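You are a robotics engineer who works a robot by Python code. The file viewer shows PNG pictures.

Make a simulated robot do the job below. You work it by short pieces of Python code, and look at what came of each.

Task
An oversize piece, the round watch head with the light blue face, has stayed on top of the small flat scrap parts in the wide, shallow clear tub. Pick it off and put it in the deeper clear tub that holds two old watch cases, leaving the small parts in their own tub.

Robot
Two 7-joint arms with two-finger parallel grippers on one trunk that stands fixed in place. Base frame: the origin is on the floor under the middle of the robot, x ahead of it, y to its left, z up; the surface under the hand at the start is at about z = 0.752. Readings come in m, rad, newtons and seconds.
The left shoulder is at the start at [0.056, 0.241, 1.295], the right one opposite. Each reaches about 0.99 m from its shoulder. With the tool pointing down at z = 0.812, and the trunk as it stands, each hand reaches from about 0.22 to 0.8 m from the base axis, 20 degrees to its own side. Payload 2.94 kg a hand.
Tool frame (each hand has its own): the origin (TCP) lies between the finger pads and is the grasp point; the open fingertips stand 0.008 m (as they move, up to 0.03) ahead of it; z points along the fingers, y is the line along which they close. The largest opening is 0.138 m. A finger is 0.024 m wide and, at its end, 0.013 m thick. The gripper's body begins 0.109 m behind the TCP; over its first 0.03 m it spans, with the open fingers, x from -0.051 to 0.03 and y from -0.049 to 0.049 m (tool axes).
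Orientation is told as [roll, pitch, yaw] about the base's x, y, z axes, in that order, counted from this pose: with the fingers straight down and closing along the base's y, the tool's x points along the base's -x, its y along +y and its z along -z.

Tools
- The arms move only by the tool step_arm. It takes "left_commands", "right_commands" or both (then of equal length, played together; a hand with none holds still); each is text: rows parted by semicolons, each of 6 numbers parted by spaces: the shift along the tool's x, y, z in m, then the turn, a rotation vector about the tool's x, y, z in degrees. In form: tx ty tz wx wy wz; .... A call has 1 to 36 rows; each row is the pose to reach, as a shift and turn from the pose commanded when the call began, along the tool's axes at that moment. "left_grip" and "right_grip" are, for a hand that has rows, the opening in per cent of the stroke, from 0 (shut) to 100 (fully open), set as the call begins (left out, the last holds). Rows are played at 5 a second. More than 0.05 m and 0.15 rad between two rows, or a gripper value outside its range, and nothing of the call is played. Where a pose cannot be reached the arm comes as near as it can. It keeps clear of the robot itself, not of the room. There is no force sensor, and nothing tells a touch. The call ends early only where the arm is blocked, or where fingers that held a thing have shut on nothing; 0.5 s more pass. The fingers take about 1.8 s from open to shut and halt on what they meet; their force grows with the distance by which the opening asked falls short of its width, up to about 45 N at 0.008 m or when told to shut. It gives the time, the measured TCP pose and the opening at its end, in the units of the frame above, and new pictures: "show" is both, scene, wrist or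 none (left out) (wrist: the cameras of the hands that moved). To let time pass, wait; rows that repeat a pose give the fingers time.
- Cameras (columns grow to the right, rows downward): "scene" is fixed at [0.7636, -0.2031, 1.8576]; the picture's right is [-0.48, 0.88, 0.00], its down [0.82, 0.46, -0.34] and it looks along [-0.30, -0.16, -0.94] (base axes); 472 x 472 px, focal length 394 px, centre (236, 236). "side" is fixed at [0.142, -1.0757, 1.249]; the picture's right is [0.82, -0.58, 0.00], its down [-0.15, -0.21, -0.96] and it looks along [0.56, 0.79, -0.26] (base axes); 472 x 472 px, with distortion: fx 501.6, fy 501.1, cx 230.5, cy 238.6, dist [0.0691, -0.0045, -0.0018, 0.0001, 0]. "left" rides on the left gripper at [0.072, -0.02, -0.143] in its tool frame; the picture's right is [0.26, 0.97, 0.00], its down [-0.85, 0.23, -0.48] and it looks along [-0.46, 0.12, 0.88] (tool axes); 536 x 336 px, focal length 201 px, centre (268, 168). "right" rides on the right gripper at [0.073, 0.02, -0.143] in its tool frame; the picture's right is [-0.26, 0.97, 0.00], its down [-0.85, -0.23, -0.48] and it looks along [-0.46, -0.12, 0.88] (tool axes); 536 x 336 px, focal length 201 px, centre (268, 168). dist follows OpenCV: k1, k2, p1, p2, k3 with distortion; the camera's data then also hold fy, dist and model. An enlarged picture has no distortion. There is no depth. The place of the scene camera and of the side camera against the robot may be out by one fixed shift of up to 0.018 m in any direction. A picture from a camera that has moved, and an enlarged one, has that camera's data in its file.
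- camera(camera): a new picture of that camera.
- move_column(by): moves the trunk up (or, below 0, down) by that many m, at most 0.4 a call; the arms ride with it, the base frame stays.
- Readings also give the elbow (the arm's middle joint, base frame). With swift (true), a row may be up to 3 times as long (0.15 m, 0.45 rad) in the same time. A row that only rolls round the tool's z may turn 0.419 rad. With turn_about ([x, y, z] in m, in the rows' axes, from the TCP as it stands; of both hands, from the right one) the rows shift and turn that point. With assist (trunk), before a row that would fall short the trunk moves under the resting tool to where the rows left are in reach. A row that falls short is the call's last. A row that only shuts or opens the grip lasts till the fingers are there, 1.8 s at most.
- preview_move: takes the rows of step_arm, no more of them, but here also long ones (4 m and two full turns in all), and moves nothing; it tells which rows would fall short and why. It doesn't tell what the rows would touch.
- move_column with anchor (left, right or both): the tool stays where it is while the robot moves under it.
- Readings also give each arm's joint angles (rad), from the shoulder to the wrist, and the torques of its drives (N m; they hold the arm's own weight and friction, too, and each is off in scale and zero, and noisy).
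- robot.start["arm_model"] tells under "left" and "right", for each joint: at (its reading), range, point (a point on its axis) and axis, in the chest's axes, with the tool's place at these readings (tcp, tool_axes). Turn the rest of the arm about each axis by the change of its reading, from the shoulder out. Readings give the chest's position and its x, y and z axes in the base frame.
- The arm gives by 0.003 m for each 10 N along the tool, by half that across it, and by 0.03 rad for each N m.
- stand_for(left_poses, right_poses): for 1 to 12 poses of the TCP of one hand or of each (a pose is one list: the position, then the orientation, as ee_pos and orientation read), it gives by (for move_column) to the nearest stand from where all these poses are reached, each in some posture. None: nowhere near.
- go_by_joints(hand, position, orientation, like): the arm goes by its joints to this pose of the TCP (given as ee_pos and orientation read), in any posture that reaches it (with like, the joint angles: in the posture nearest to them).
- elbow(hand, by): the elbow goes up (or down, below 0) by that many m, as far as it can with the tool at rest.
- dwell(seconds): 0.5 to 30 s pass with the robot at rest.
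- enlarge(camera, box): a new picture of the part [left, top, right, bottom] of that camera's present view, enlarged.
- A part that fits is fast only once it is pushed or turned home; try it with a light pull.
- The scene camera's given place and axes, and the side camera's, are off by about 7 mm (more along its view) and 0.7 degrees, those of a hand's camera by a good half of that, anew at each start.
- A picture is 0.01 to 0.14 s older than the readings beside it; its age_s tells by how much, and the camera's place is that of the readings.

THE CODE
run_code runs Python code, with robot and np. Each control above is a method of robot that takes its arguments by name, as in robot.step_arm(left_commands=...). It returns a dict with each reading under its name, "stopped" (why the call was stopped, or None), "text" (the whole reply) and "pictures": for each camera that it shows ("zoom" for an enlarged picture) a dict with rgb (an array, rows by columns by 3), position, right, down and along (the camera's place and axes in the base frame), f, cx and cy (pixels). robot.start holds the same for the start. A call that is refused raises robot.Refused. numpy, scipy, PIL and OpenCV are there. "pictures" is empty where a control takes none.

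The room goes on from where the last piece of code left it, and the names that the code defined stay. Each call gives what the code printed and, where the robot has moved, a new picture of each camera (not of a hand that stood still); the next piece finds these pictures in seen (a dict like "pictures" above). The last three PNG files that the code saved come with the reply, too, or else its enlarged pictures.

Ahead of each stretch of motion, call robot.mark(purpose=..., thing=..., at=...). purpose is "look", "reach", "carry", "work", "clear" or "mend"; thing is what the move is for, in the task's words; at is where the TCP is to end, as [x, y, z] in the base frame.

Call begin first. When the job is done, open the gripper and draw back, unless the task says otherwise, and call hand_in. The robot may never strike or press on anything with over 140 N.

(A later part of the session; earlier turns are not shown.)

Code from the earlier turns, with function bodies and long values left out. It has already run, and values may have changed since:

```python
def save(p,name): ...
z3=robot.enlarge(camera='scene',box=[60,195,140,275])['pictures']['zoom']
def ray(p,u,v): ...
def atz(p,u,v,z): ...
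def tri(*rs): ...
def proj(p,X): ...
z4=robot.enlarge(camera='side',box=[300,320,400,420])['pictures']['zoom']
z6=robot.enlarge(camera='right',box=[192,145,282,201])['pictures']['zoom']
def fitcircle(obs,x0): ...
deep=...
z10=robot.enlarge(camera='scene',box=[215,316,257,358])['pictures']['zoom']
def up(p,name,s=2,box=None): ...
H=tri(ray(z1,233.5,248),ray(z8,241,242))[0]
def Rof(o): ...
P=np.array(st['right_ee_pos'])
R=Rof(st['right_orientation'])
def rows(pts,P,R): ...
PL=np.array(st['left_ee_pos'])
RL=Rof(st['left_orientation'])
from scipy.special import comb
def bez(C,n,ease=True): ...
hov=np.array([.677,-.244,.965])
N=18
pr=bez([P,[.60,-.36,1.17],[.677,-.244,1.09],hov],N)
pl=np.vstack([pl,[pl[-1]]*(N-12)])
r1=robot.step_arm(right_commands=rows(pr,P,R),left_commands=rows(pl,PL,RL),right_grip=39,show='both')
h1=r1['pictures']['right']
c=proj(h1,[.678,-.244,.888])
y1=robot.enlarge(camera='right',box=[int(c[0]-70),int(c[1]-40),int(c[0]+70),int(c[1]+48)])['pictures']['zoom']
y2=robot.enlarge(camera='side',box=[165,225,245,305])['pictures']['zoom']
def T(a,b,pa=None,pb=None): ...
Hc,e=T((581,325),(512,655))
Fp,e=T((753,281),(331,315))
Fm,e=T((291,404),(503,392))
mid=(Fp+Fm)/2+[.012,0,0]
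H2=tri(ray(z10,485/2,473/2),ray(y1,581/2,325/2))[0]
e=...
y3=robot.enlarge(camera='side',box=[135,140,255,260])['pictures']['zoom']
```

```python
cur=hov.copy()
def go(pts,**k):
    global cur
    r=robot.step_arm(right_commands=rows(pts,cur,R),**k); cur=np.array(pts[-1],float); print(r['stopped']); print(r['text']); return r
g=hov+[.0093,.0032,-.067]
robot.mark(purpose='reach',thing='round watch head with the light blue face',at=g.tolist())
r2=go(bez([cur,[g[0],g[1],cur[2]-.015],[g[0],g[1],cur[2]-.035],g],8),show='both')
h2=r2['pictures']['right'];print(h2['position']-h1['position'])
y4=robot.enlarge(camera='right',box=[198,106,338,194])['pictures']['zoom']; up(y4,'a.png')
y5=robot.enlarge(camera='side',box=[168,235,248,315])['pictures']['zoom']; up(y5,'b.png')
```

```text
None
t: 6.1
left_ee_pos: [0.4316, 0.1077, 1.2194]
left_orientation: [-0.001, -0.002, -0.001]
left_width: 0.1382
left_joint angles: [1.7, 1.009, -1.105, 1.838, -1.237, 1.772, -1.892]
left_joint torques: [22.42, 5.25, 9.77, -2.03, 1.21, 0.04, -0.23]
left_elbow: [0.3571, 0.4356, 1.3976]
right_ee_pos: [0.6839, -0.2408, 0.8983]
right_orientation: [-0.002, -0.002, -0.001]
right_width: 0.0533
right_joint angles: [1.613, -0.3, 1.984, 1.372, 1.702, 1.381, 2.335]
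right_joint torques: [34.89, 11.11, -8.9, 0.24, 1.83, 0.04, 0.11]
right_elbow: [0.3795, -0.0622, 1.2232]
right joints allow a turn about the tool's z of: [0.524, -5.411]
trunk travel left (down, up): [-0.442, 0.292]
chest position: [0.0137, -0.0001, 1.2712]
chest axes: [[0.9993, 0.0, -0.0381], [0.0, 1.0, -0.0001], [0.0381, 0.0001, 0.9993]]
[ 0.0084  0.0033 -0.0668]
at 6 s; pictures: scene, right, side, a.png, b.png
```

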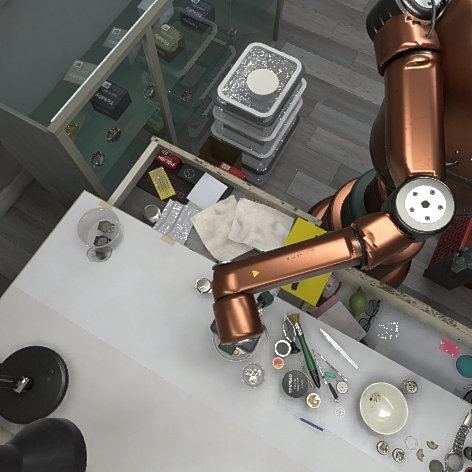

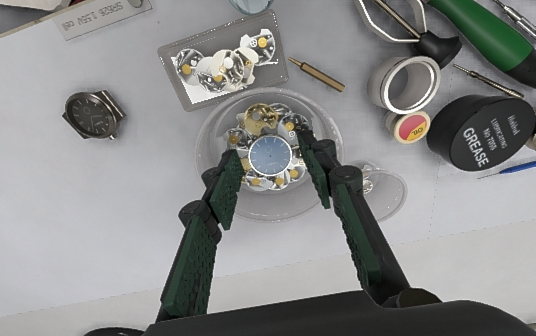

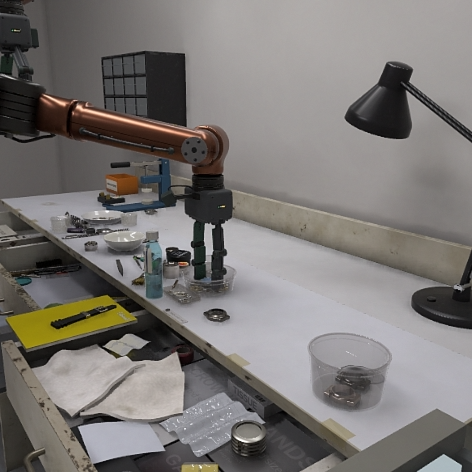

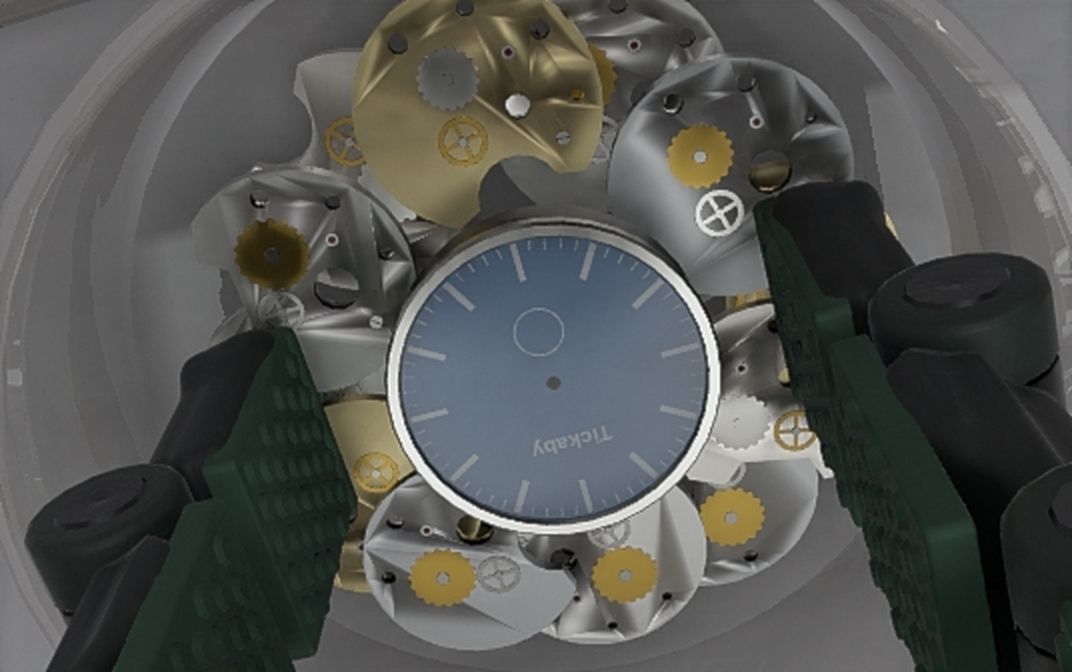

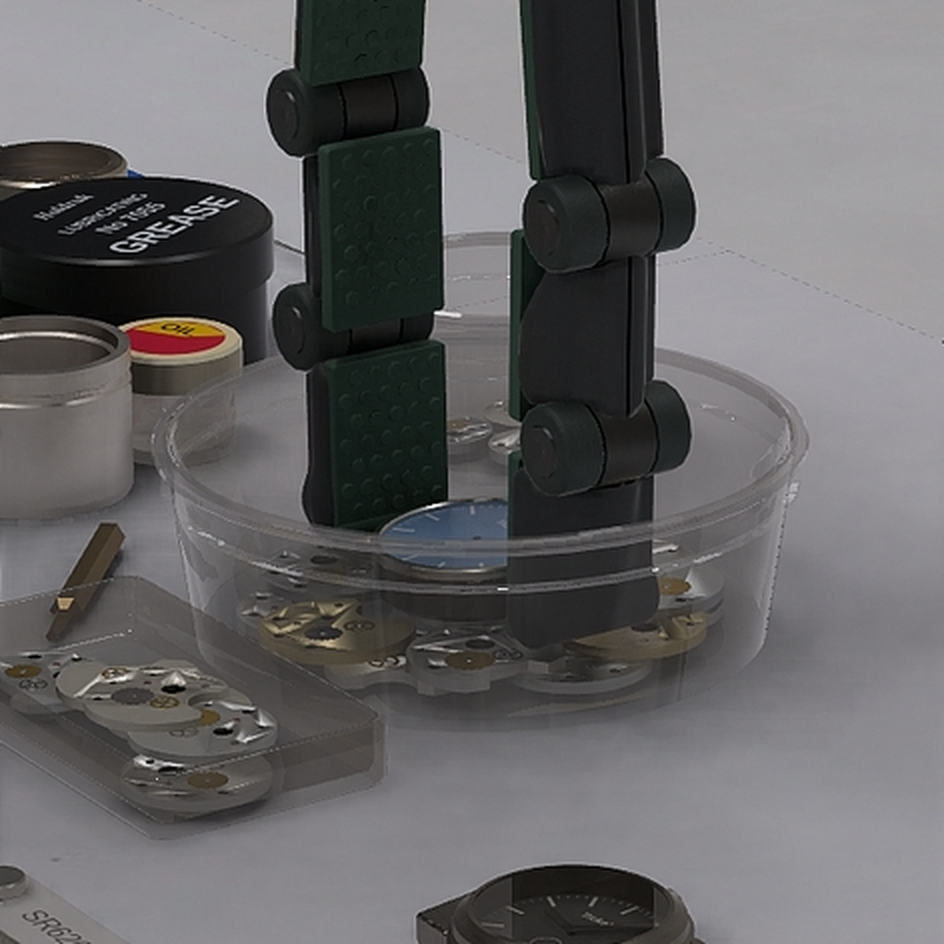

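```python
Hc2,e=T((553,383),(477,538),y4,y5);print('head',Hc2,e)
Fp2,e=T((753,205),(337,541),y4,y5);print('F+y',Fp2,e)
Fm2,e=T((291,328),(507,633),y4,y5);print('F-y',Fm2,e)
mid2=(Fp2+Fm2)/2+[.012,0,0]; print('head-mid',Hc2-mid2)
up(y5,'a.png',5,(120,220,380,370))
```

```text
head [ 0.6801 -0.2376  0.8875] [np.float64(0.0008454307685343267), np.float64(0.0008454307685345806)]
F+y [ 0.6673 -0.2118  0.8821] [np.float64(0.0014158546489441643), np.float64(0.001415854648944288)]
F-y [ 0.6687 -0.2651  0.8806] [np.float64(0.0010418972320505536), np.float64(0.0010418972320506079)]
head-mid [0.0001 0.0008 0.0062]
at 6 s; pictures: a.png
```

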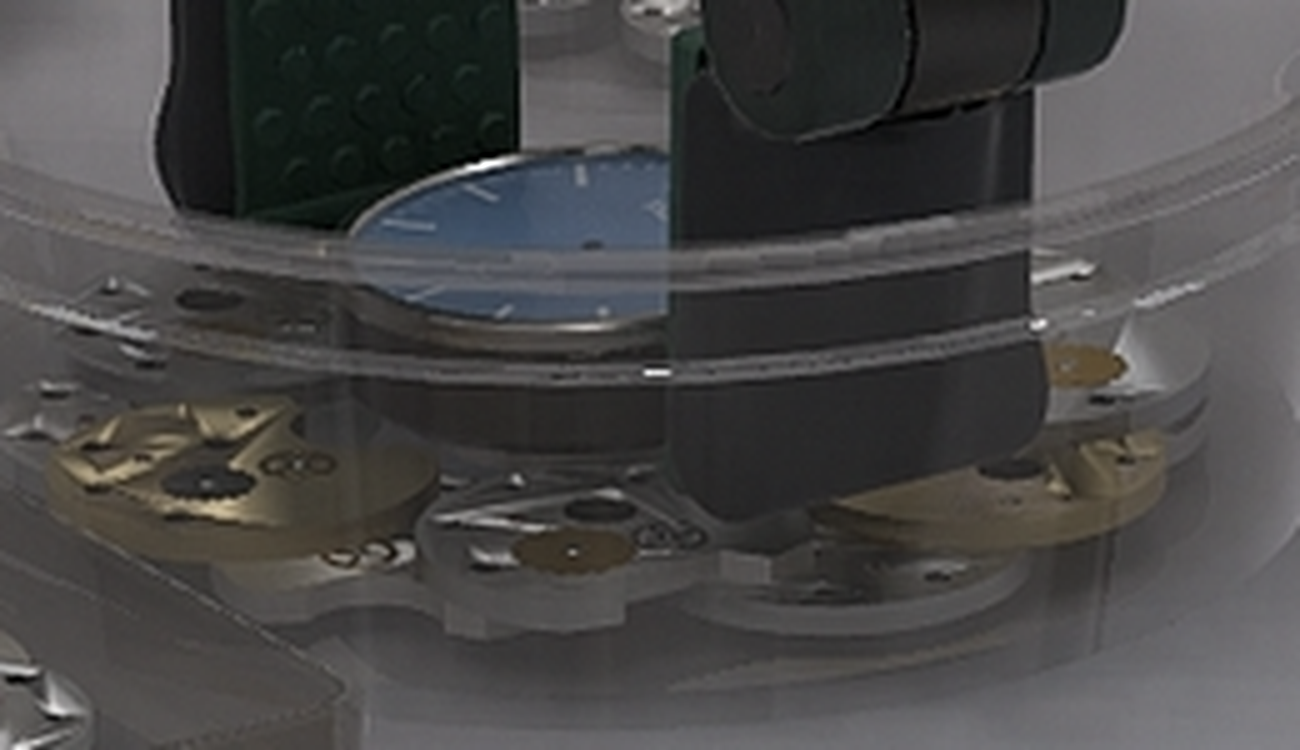

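```python
robot.mark(purpose='reach',thing='round watch head with the light blue face',at=cur.tolist())
r3=go([cur],right_grip=23.5,show='both')
y6=robot.enlarge(camera='right',box=[198,106,338,194])['pictures']['zoom']; up(y6,'a.png')
y7=robot.enlarge(camera='side',box=[168,235,248,315])['pictures']['zoom']; up(y7,'b.png')
```

```text
None
t: 7.3
left_ee_pos: [0.4316, 0.1076, 1.2193]
left_orientation: [-0.001, 0.0, -0.001]
left_width: 0.1382
left_joint angles: [1.7, 1.009, -1.105, 1.838, -1.237, 1.772, -1.892]
left_joint torques: [21.62, 5.64, 9.58, -3.98, 1.08, 0.03, -0.24]
left_elbow: [0.3571, 0.4356, 1.3976]
right_ee_pos: [0.6835, -0.2409, 0.898]
right_orientation: [-0.002, -0.001, -0.001]
right_width: 0.0369
right_joint angles: [1.613, -0.3, 1.984, 1.372, 1.702, 1.382, 2.335]
right_joint torques: [36.39, 12.36, -9.28, -0.03, 1.67, 0.21, 0.22]
right_elbow: [0.3795, -0.0622, 1.2232]
right joints allow a turn about the tool's z of: [0.524, -5.411]
trunk travel left (down, up): [-0.442, 0.292]
chest position: [0.0137, -0.0002, 1.2712]
chest axes: [[0.9993, 0.0, -0.0381], [0.0, 1.0, -0.0001], [0.0381, 0.0001, 0.9993]]
at 7 s; pictures: scene, right, side, a.png, b.png
```

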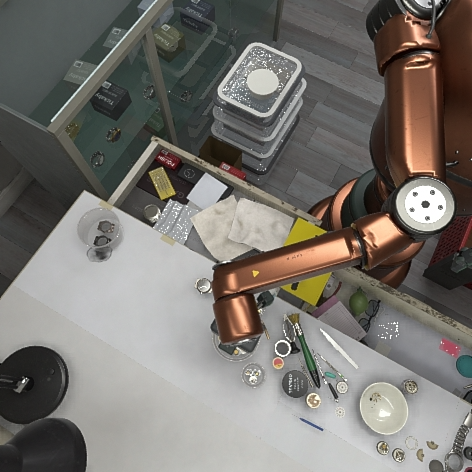

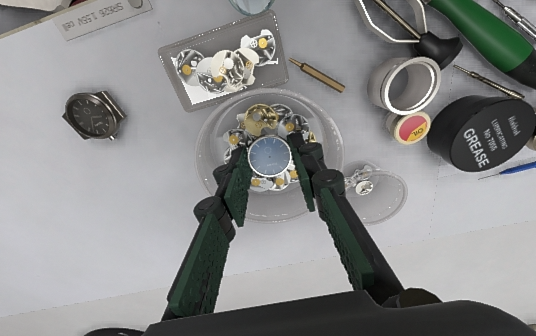

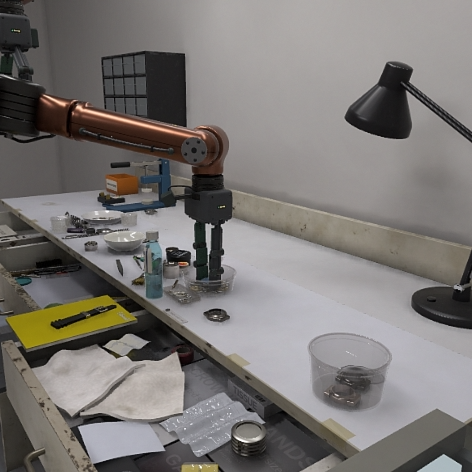

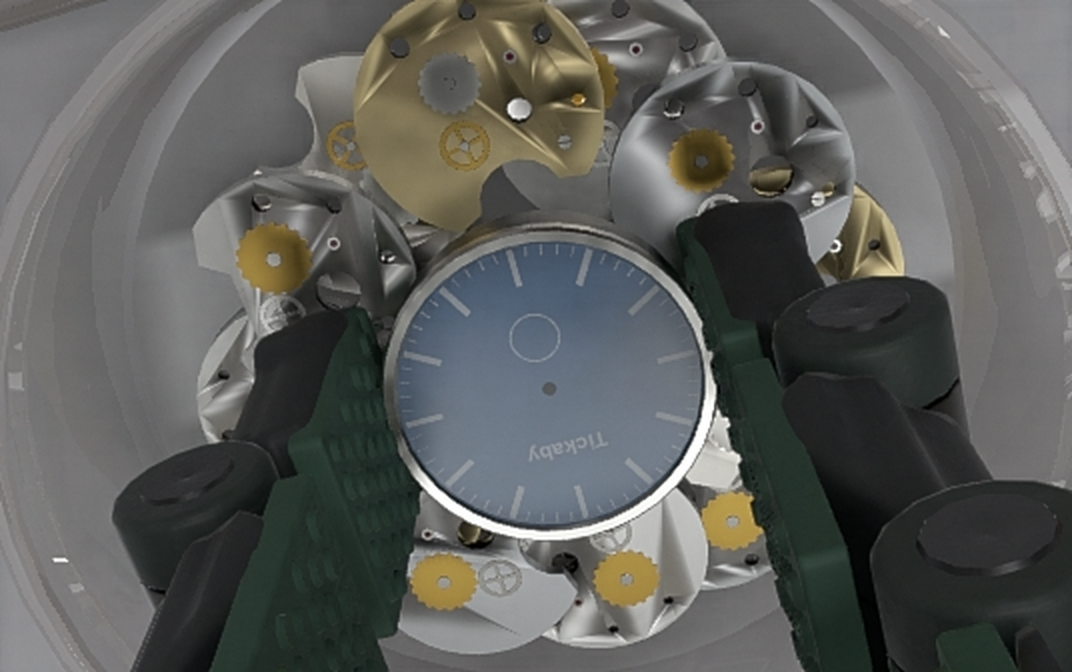

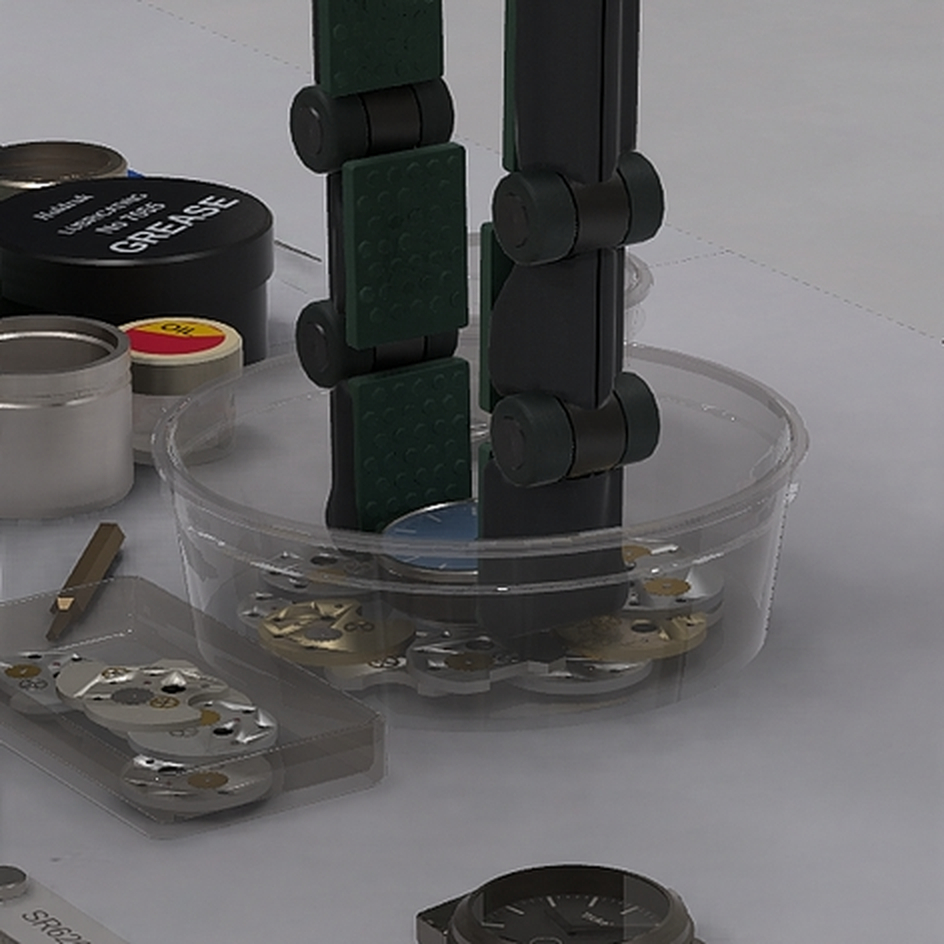

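```python
off=cur-H; print(off)
print('rim',fitcircle(deep[:2],[.61,-.67,.93,.055]))
cA=tri(ray(z3,269,185),ray(z4,201,331));cB=tri(ray(z3,247,270),ray(z4,249,255));print(cA,cB)
print('hand+side',tri(ray(z6,241,118),ray(z4,201,331)),tri(ray(z6,304,180),ray(z4,249,255)),fitcircle(deep[1:],[.61,-.67,.93,.055]))
for zz in (.885,):
  print([atz(z3,u,v,zz) for u,v in [(233,185),(306,185),(236,155),(219,200),(323,172),(306,222),(213,242),(196,287),(305,263),(287,310)]])
hov2=np.array([.625,-.668,.985])
pc=bez([cur,cur+[0,0,.09],cur+[0,-.0,.15],[.645,-.55,1.01],[.625,-.668,1.04],hov2],24)
print(pc, np.linalg.norm(np.diff(pc,axis=0),axis=1).max())
for e in (0,.005,.01):
  print(robot.preview_move(right_commands=rows(list(pc)+[[.625+e,-.668-e,.90]],cur,R))['text'])
up(z4,'a.png');up(z3,'b.png')
```

```text
[0.0076 0.0041 0.0084]
rim (array([ 0.6173, -0.6771,  0.9327,  0.0543]), np.float64(0.00298584422161733))
(array([ 0.5988, -0.6858,  0.8868]), [np.float64(0.0017736154753624923), np.float64(0.0017736154753625194)]) (array([ 0.6368, -0.6693,  0.8896]), [np.float64(0.0019500922529071742), np.float64(0.001950092252907078)])
hand+side (array([ 0.6044, -0.6775,  0.8797]), [np.float64(0.0010781385808918637), np.float64(0.0010781385808919272)]) (array([ 0.643 , -0.6599,  0.8817]), [np.float64(0.0018123315784693678), np.float64(0.001812331578469425)]) (array([ 0.6242, -0.6675,  0.9269,  0.0545]), np.float64(0.0016718108253244296))
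[array([ 0.6075, -0.7021,  0.885 ]), array([ 0.5917, -0.6735,  0.885 ]), array([ 0.595 , -0.7095,  0.885 ]), array([ 0.6165, -0.7034,  0.885 ]), array([ 0.5829, -0.6704,  0.885 ]), array([ 0.6063, -0.6633,  0.885 ]), array([ 0.6341, -0.694 ,  0.885 ]), array([ 0.6549, -0.6881,  0.885 ]), array([ 0.6224, -0.6525,  0.885 ]), array([ 0.6443, -0.6468,  0.885 ])]
[[ 0.6863 -0.2408  0.9002]
 [ 0.6863 -0.2408  0.9068]
 [ 0.6863 -0.2411  0.9176]
 [ 0.6861 -0.2423  0.9325]
 [ 0.6855 -0.2467  0.9507]
 [ 0.684  -0.2575  0.9699]
 [ 0.6815 -0.2765  0.9864]
 [ 0.678  -0.3016  0.9984]
 [ 0.6741 -0.3304  1.0069]
 [ 0.6697 -0.3615  1.0128]
 [ 0.6652 -0.394   1.0168]
 [ 0.6605 -0.4273  1.0195]
 [ 0.6558 -0.4606  1.0211]
 [ 0.6511 -0.4933  1.0218]
 [ 0.6466 -0.525   1.0217]
 [ 0.6422 -0.5549  1.021 ]
 [ 0.6381 -0.5827  1.0196]
 [ 0.6344 -0.6077  1.0174]
 [ 0.6311 -0.6294  1.0141]
 [ 0.6283 -0.6473  1.0093]
 [ 0.6263 -0.6602  1.0022]
 [ 0.6252 -0.6665  0.9936]
 [ 0.625  -0.6679  0.9872]
 [ 0.625  -0.668   0.985 ]] 0.03368104053048951
every row is in reach
every row is in reach
every row is in reach
at 7 s; pictures: scene, side, a.png, b.png
```

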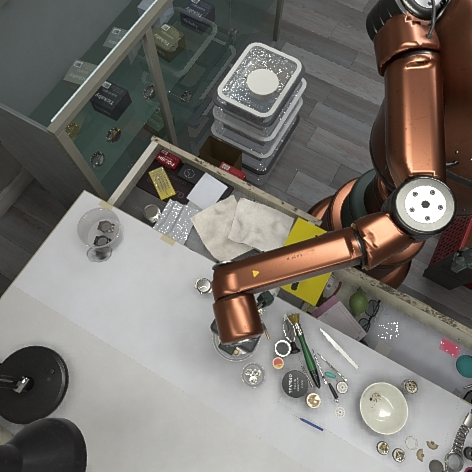

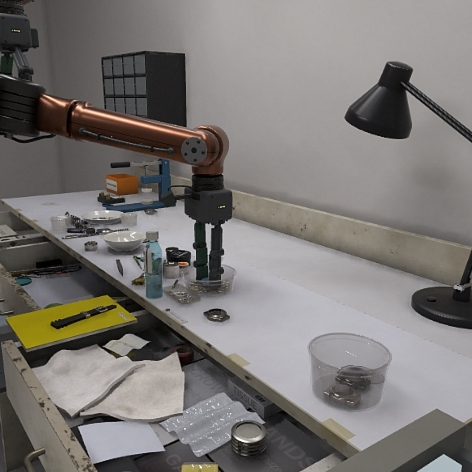

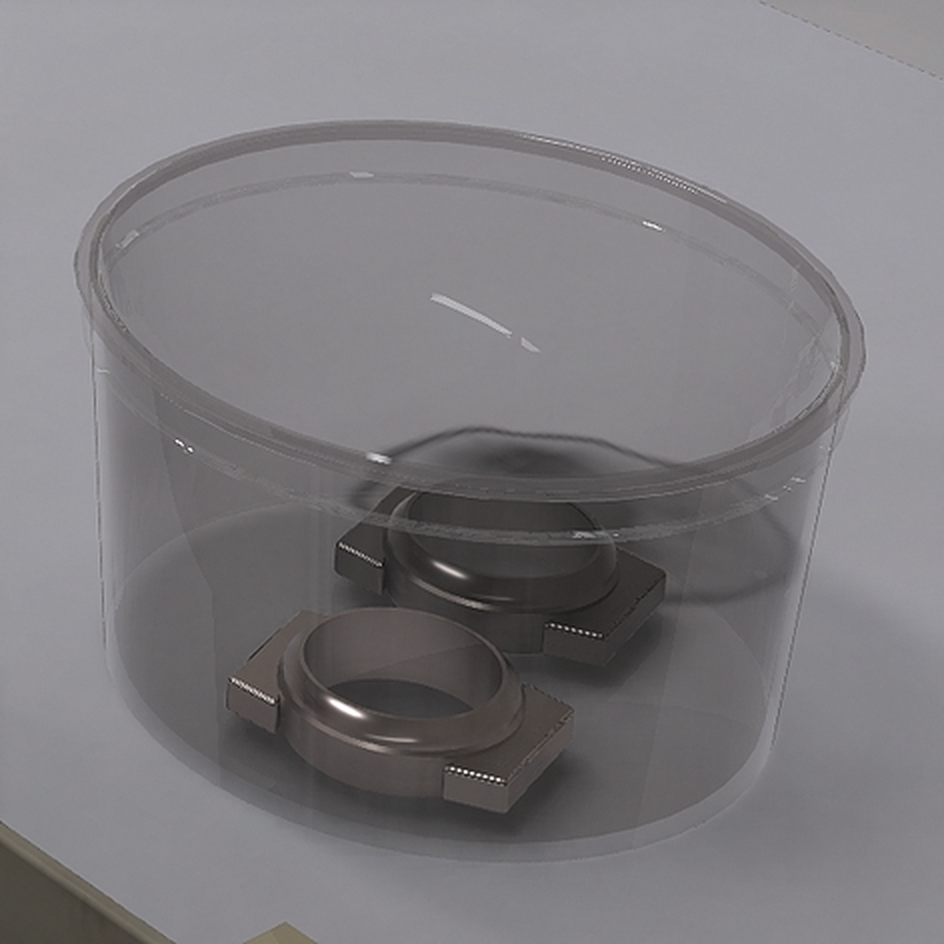

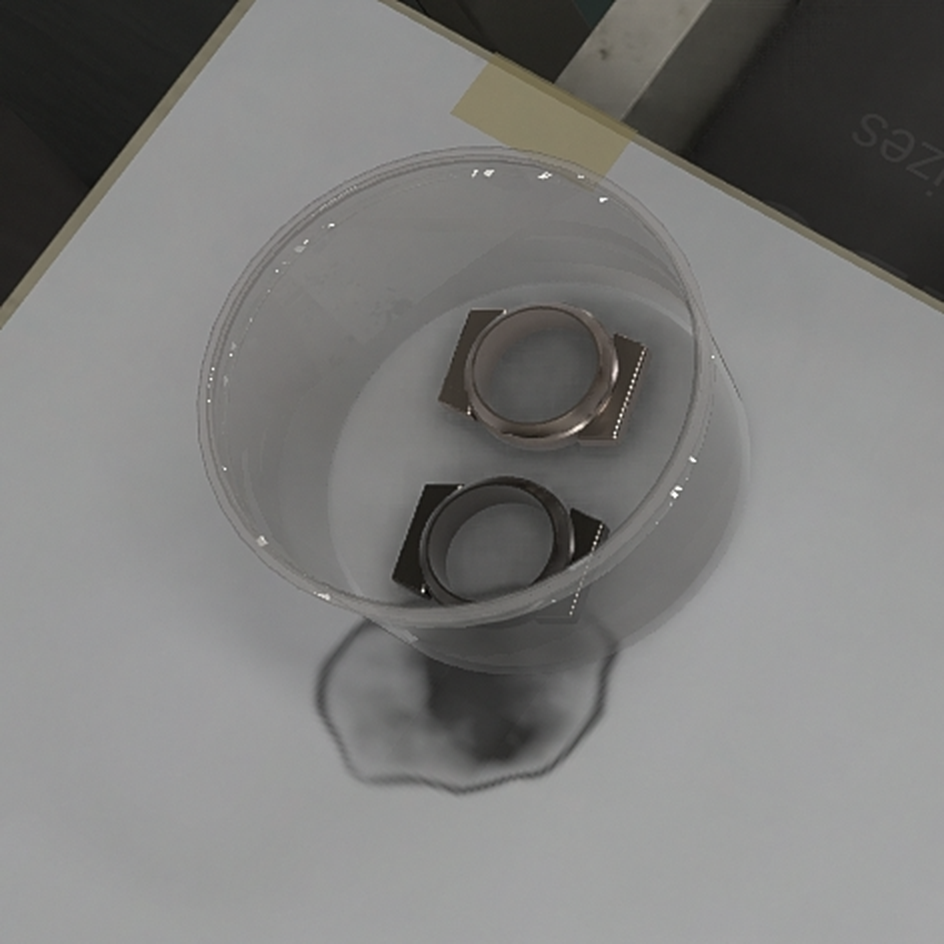

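```python
hov2=np.array([.628,-.671,.972])
pc=bez([cur,cur+[0,0,.085],cur+[0,0,.135],[.645,-.55,.995],[.628,-.671,1.025],hov2],24)
print(robot.preview_move(right_commands=rows(list(pc)+[[.63,-.673,.90]],cur,R))['text'])
robot.mark(purpose='carry',thing='round watch head with the light blue face',at=hov2.tolist())
r4=go(pc,show='both')
h4=r4['pictures']['right'];print(h4['position'])
y8=robot.enlarge(camera='right',box=[168,85,368,211])['pictures']['zoom']; up(y8,'a.png')
y9=robot.enlarge(camera='side',box=[285,285,415,415])['pictures']['zoom']; up(y9,'b.png')
y10=robot.enlarge(camera='scene',box=[197,295,277,375])['pictures']['zoom']; up(y10,'c.png')
```

```text
every row is in reach
None
t: 12.7
left_ee_pos: [0.4316, 0.1071, 1.2193]
left_orientation: [-0.001, 0.0, -0.001]
left_width: 0.1382
left_joint angles: [1.696, 1.009, -1.107, 1.84, -1.241, 1.768, -1.894]
left_joint torques: [22.0, 5.5, 10.11, -2.25, 1.15, 0.06, -0.13]
left_elbow: [0.3593, 0.4372, 1.3997]
right_ee_pos: [0.627, -0.6698, 0.9719]
right_orientation: [-0.005, 0.002, 0.002]
right_width: 0.0369
right_joint angles: [1.415, 0.59, 1.918, 0.831, 1.635, 1.499, 1.984]
right_joint torques: [33.64, 16.42, -5.91, -0.46, 1.64, 0.26, 0.22]
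right_elbow: [0.3989, -0.3898, 1.2552]
right joints allow a turn about the tool's z of: [0.873, -5.061]
trunk travel left (down, up): [-0.442, 0.292]
chest position: [0.013, -0.0001, 1.2732]
chest axes: [[0.9993, 0.0, -0.0375], [0.0, 1.0, 0.0003], [0.0375, -0.0003, 0.9993]]
[ 0.5533 -0.6498  1.1145]
at 13 s; pictures: scene, right, side, a.png, b.png, c.png
```

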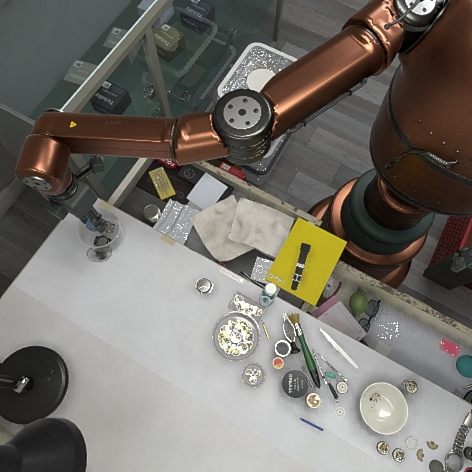

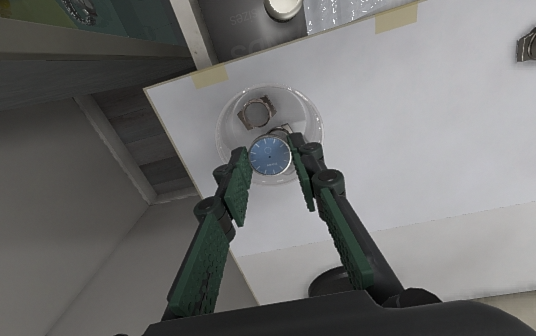

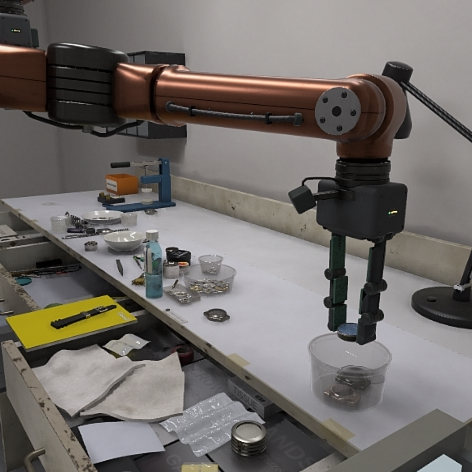

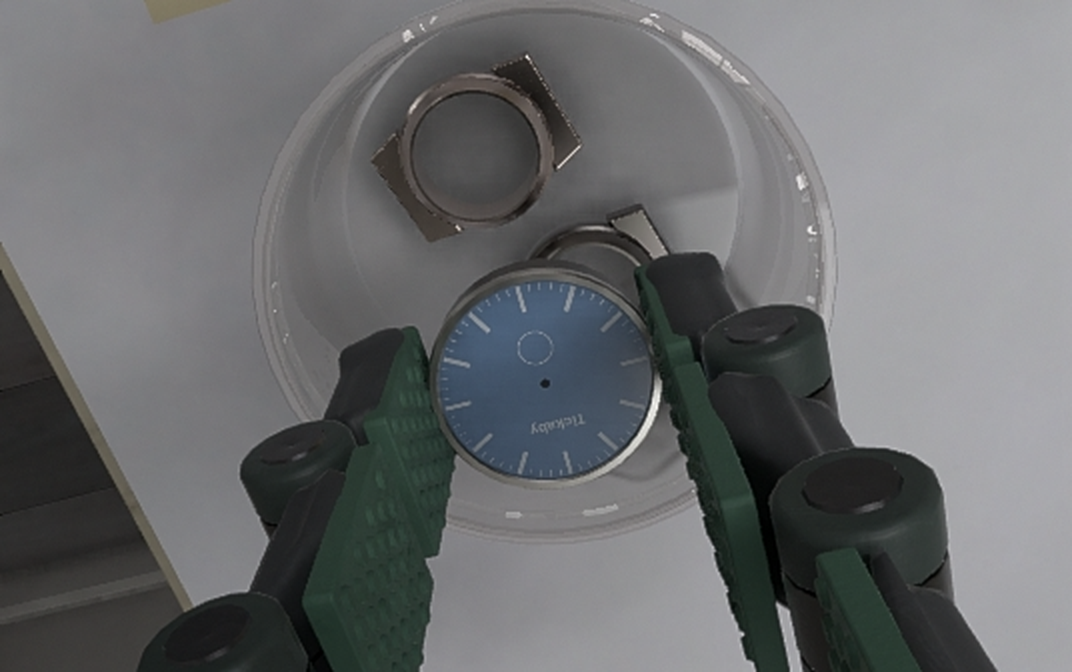

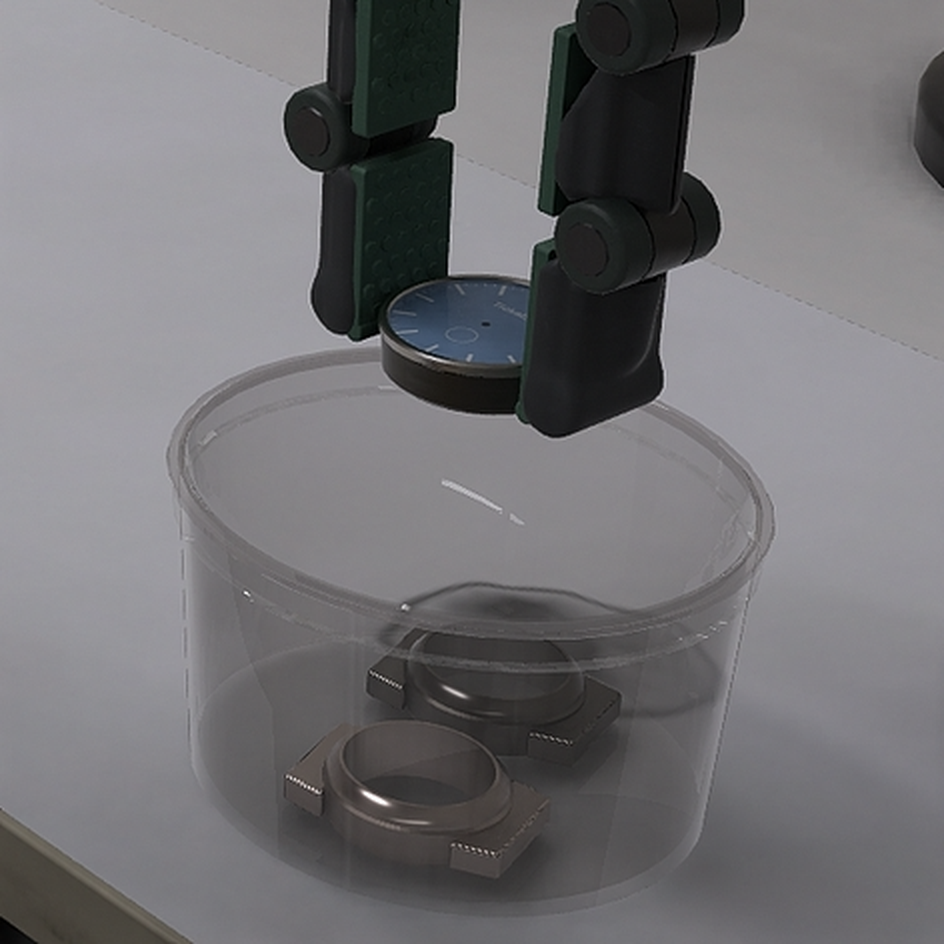

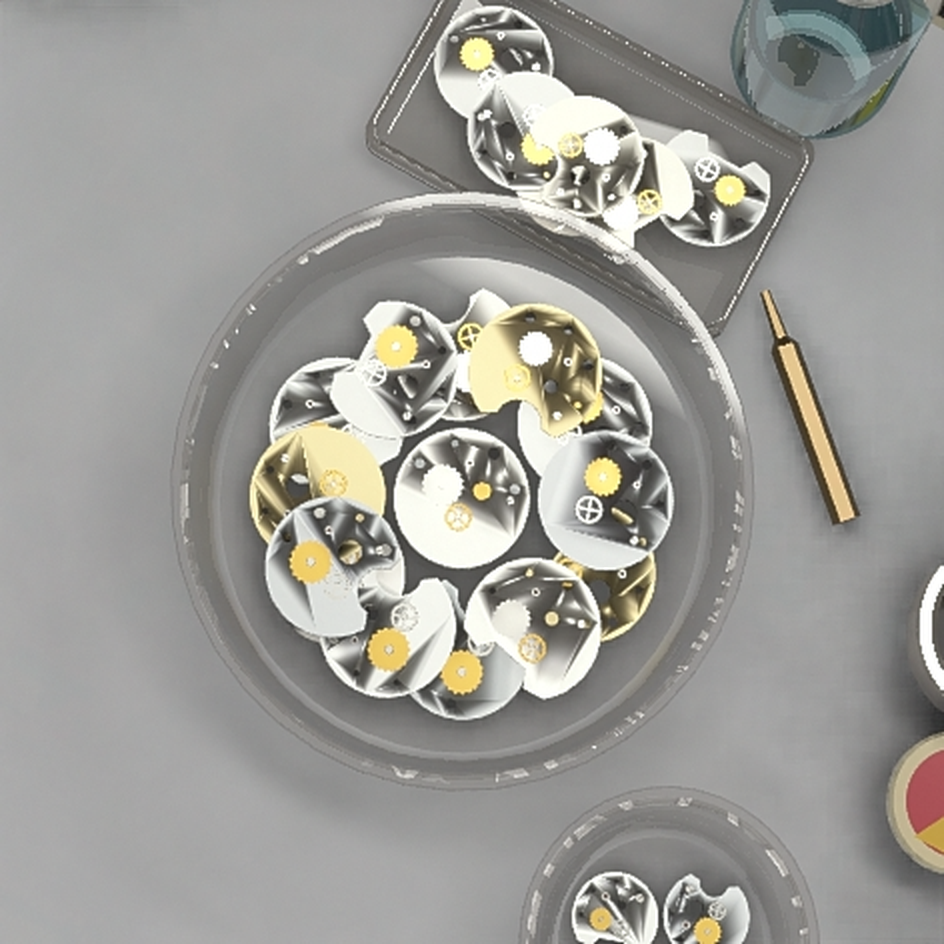

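```python
Hh,e=T((545,383),(486,324),y8,y9);print('head',Hh,e)
A,e=T((475,156),(418,764),y8,y9);print('caseA',A,e)
h=lambda L:[(u/2,v/2) for u,v in L]
print('caseA ring',fitcircle([(y8,h([(411,156),(539,156),(475,91),(475,221)])),(y9,h([(340,758),(497,772),(410,721),(425,808)]))],[.6,-.68,.88,.014]))
rim=fitcircle([(y8,h([(252,260),(837,255),(555,543),(330,80),(750,72),(300,420)])),(y9,h([(166,460),(775,525),(350,348),(520,641),(700,420),(260,570)]))],[.62,-.67,.93,.054]);print('rim',rim)
for n,a,b in [('lugA',(527,54),(286,775)),('lugA2',(371,160),(452,845)),('lugA3',(430,241),(550,798)),('lugB',(639,205),(367,671))]:
    print(n,T(a,b,y8,y9))
Bc=atz(y9,492/2,660/2,A[2])-atz(y9,418/2,764/2,A[2])+A;print('B',Bc, (A+Bc)/2)
print('B by scene',atz(z3,247,270,.887)-atz(z3,269,185,.887)+A)
# thickness of head: front edge top & bottom
d=Hh-y9['position'];d[2]=0;d/=np.linalg.norm(d)
for t in (0,.008,.009,.010,.011): print(t,(proj(y9,Hh-d*.019-[0,0,t])-proj(y9,Hh))*2+[486,324])
y11=robot.enlarge(camera='side',box=[320,310,380,370])['pictures']['zoom']; up(y11,'a.png')
```

```text
head [ 0.6255 -0.6689  0.958 ] [np.float64(0.00059894782063348), np.float64(0.0005989478206336261)]
caseA [ 0.6041 -0.6786  0.8806] [np.float64(0.00020717581925658147), np.float64(0.00020717581925675183)]
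caseA ring (array([ 0.6044, -0.6786,  0.8807,  0.0141]), np.float64(0.00034862687585916763))
rim (array([ 0.624 , -0.6683,  0.927 ,  0.0546]), np.float64(0.0021322277858642144))
lugA (array([ 0.5873, -0.6624,  0.8762]), [np.float64(0.0001454963259016003), np.float64(0.00014549632590149316)])
lugA2 (array([ 0.5965, -0.6987,  0.8783]), [np.float64(0.0035657928305045787), np.float64(0.003565792830504692)])
lugA3 (array([ 0.6212, -0.6949,  0.8757]), [np.float64(0.00033270087613363885), np.float64(0.00033270087613361147)])
lugB (array([ 0.625 , -0.6466,  0.877 ]), [np.float64(0.00026739087281031344), np.float64(0.0002673908728102416)])
B [ 0.6428 -0.6618  0.8806] [ 0.6234 -0.6702  0.8806]
B by scene [ 0.6418 -0.6637  0.8806]
0 [482.9026 369.3542]
0.008 [480.0893 410.5478]
0.009 [479.7389 415.6783]
0.01 [479.3888 420.8047]
0.011 [479.039 425.927]
at 13 s; pictures: a.png
```

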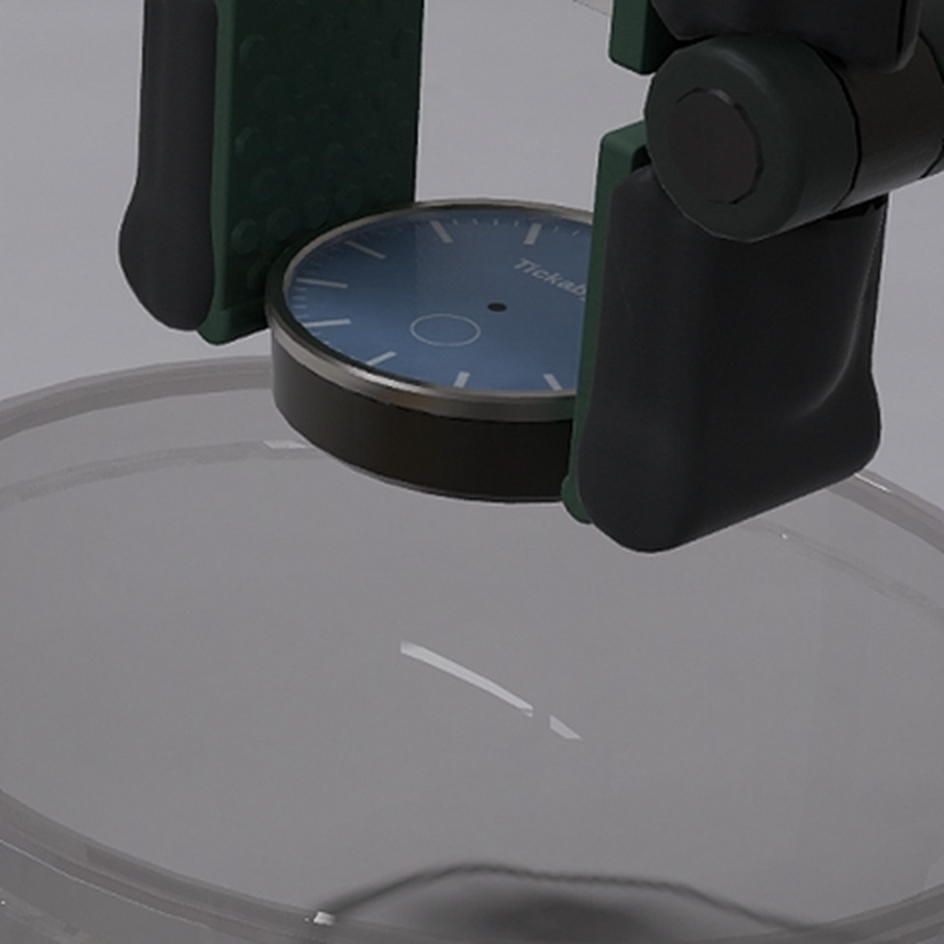

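```python
pt=cur+[-.002,-.0008,-.0668]
pd=bez([cur,[pt[0],pt[1],cur[2]-.015],[pt[0],pt[1],cur[2]-.035],pt],9)
print(robot.preview_move(right_commands=rows(pd,cur,R))['text'])
robot.mark(purpose='carry',thing='round watch head with the light blue face',at=pt.tolist())
r5=go(pd,show='both')
print(r5['pictures']['right']['position']-h4['position'])
y12=robot.enlarge(camera='right',box=[168,85,368,211])['pictures']['zoom']; up(y12,'a.png')
y13=robot.enlarge(camera='side',box=[300,320,400,420])['pictures']['zoom']; up(y13,'b.png')
```

```text
every row is in reach
None
t: 14.9
left_ee_pos: [0.4316, 0.1071, 1.2194]
left_orientation: [-0.001, 0.0, -0.001]
left_width: 0.1382
left_joint angles: [1.696, 1.009, -1.107, 1.84, -1.241, 1.768, -1.894]
left_joint torques: [22.7, 5.18, 9.7, -2.76, 1.18, 0.18, -0.32]
left_elbow: [0.3593, 0.4372, 1.3997]
right_ee_pos: [0.6246, -0.6724, 0.9046]
right_orientation: [-0.005, 0.002, 0.002]
right_width: 0.0369
right_joint angles: [1.309, 0.6, 1.972, 0.735, 1.679, 1.415, 2.026]
right_joint torques: [32.71, 17.93, -4.52, -0.31, 1.79, 0.07, 0.22]
right_elbow: [0.3885, -0.4055, 1.218]
right joints allow a turn about the tool's z of: [0.873, -5.061]
trunk travel left (down, up): [-0.442, 0.292]
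chest position: [0.013, -0.0002, 1.2732]
chest axes: [[0.9993, 0.0, -0.0375], [0.0, 1.0, 0.0003], [0.0375, -0.0003, 0.9993]]
[-0.0023 -0.0001 -0.0674]
at 15 s; pictures: scene, right, side, a.png, b.png
```

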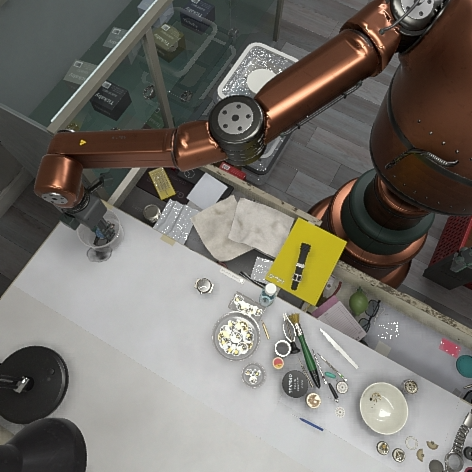

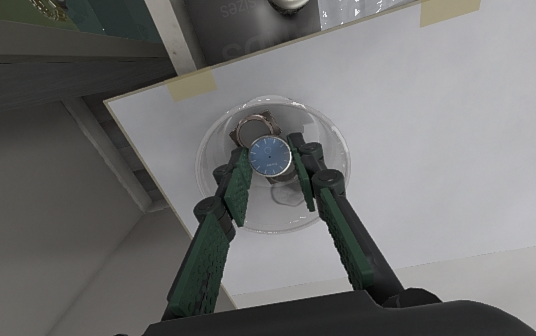

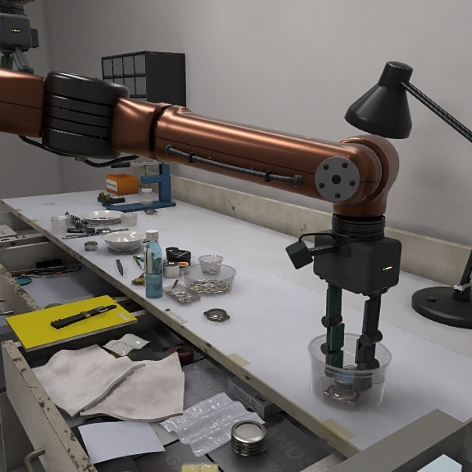

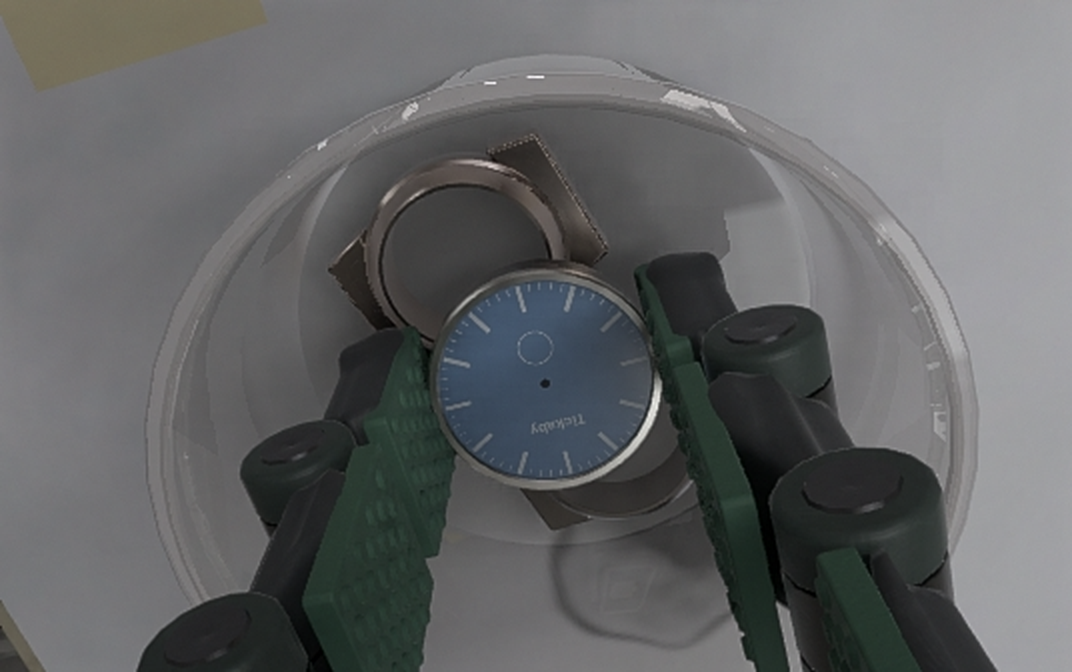

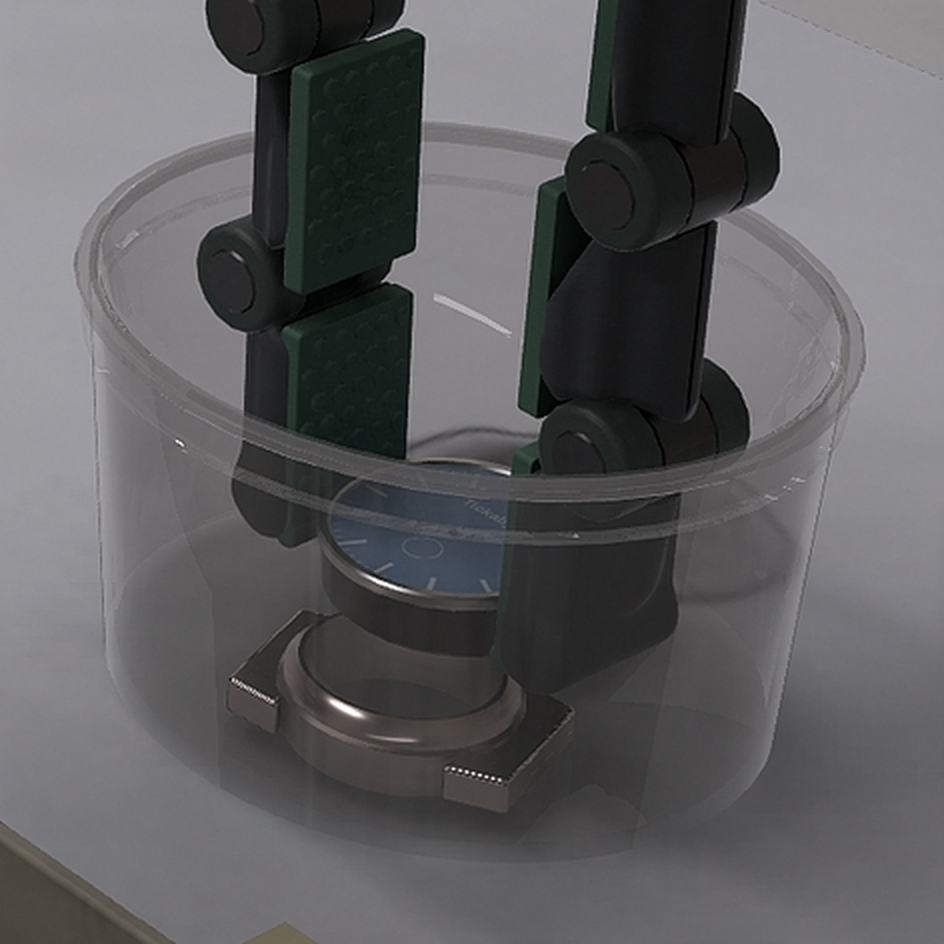

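```python
Hh2,e=T((545,383),(458,530),y12,y13);print('head',Hh2,e)
S2,e=T((535,347),(422,547),y12,y13);print('sub',S2,e)
A2,e=T((466,264),(402,664),y12,y13);print('caseA',A2,e)
print(T((536,134),(231,679),y12,y13))
```

```text
head [ 0.6244 -0.6692  0.8899] [np.float64(0.0008812766144531174), np.float64(0.0008812766144533249)]
sub [ 0.6177 -0.669   0.8895] [np.float64(0.0005391329685996888), np.float64(0.0005391329685995707)]
caseA [ 0.6049 -0.6774  0.8795] [np.float64(0.000788644806739539), np.float64(0.0007886448067394928)]
(array([ 0.5884, -0.661 ,  0.8749]), [np.float64(0.0005782501428399447), np.float64(0.000578250142840234)])
at 15 s; pictures: none, as the robot has not moved
```

```python
end=cur+[-.015,.015,.135]
robot.mark(purpose='clear',thing='round watch head with the light blue face',at=end.tolist())
r6=go([cur],right_grip=33)
if r6['right_width']>.042:
    r7=go(bez([cur,cur+[0,0,.07],cur+[0,0,.10],cur+[0,0,.12],end],9),show='both')
y14=robot.enlarge(camera='right',box=[198,60,338,148])['pictures']['zoom']; up(y14,'a.png')
y15=robot.enlarge(camera='side',box=[300,320,400,420])['pictures']['zoom']; up(y15,'b.png')
y16=robot.enlarge(camera='scene',box=[180,250,320,390])['pictures']['zoom']; up(y16,'c.png')
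```

```text
None
t: 15.5
left_ee_pos: [0.4316, 0.1072, 1.2193]
left_orientation: [-0.001, 0.0, -0.001]
left_width: 0.1382
left_joint angles: [1.696, 1.009, -1.107, 1.84, -1.241, 1.768, -1.894]
left_joint torques: [22.61, 5.4, 9.65, -3.37, 1.23, 0.11, -0.11]
left_elbow: [0.3593, 0.4372, 1.3997]
right_ee_pos: [0.625, -0.6722, 0.905]
right_orientation: [-0.005, 0.002, 0.002]
right_width: 0.046
right_joint angles: [1.309, 0.602, 1.972, 0.731, 1.677, 1.415, 2.028]
right_joint torques: [33.12, 18.35, -5.16, 0.19, 1.78, 0.14, 0.16]
right_elbow: [0.3886, -0.4076, 1.2196]
right joints allow a turn about the tool's z of: [0.873, -5.061]
trunk travel left (down, up): [-0.442, 0.292]
chest position: [0.013, -0.0001, 1.2732]
chest axes: [[0.9993, 0.0, -0.0375], [0.0, 1.0, 0.0002], [0.0375, -0.0002, 0.9993]]
None
t: 18.0
left_ee_pos: [0.4316, 0.1072, 1.2194]
left_orientation: [-0.001, 0.0, -0.001]
left_width: 0.1382
left_joint angles: [1.696, 1.009, -1.107, 1.84, -1.241, 1.768, -1.894]
left_joint torques: [22.34, 5.88, 9.22, -3.12, 1.15, 0.08, -0.1]
left_elbow: [0.3593, 0.4372, 1.3997]
right_ee_pos: [0.6085, -0.6563, 1.0397]
right_orientation: [-0.005, 0.0, 0.002]
right_width: 0.046
right_joint angles: [1.541, 0.513, 1.857, 1.061, 1.581, 1.583, 1.866]
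right_joint torques: [34.04, 13.29, -7.52, -0.76, 1.68, 0.24, 0.16]
right_elbow: [0.4159, -0.3541, 1.2936]
right joints allow a turn about the tool's z of: [1.047, -4.887]
trunk travel left (down, up): [-0.442, 0.292]
chest position: [0.013, -0.0, 1.2732]
chest axes: [[0.9993, 0.0, -0.0375], [0.0, 1.0, 0.0002], [0.0375, -0.0002, 0.9993]]
at 18 s; pictures: scene, right, side, a.png, b.png, c.png
```

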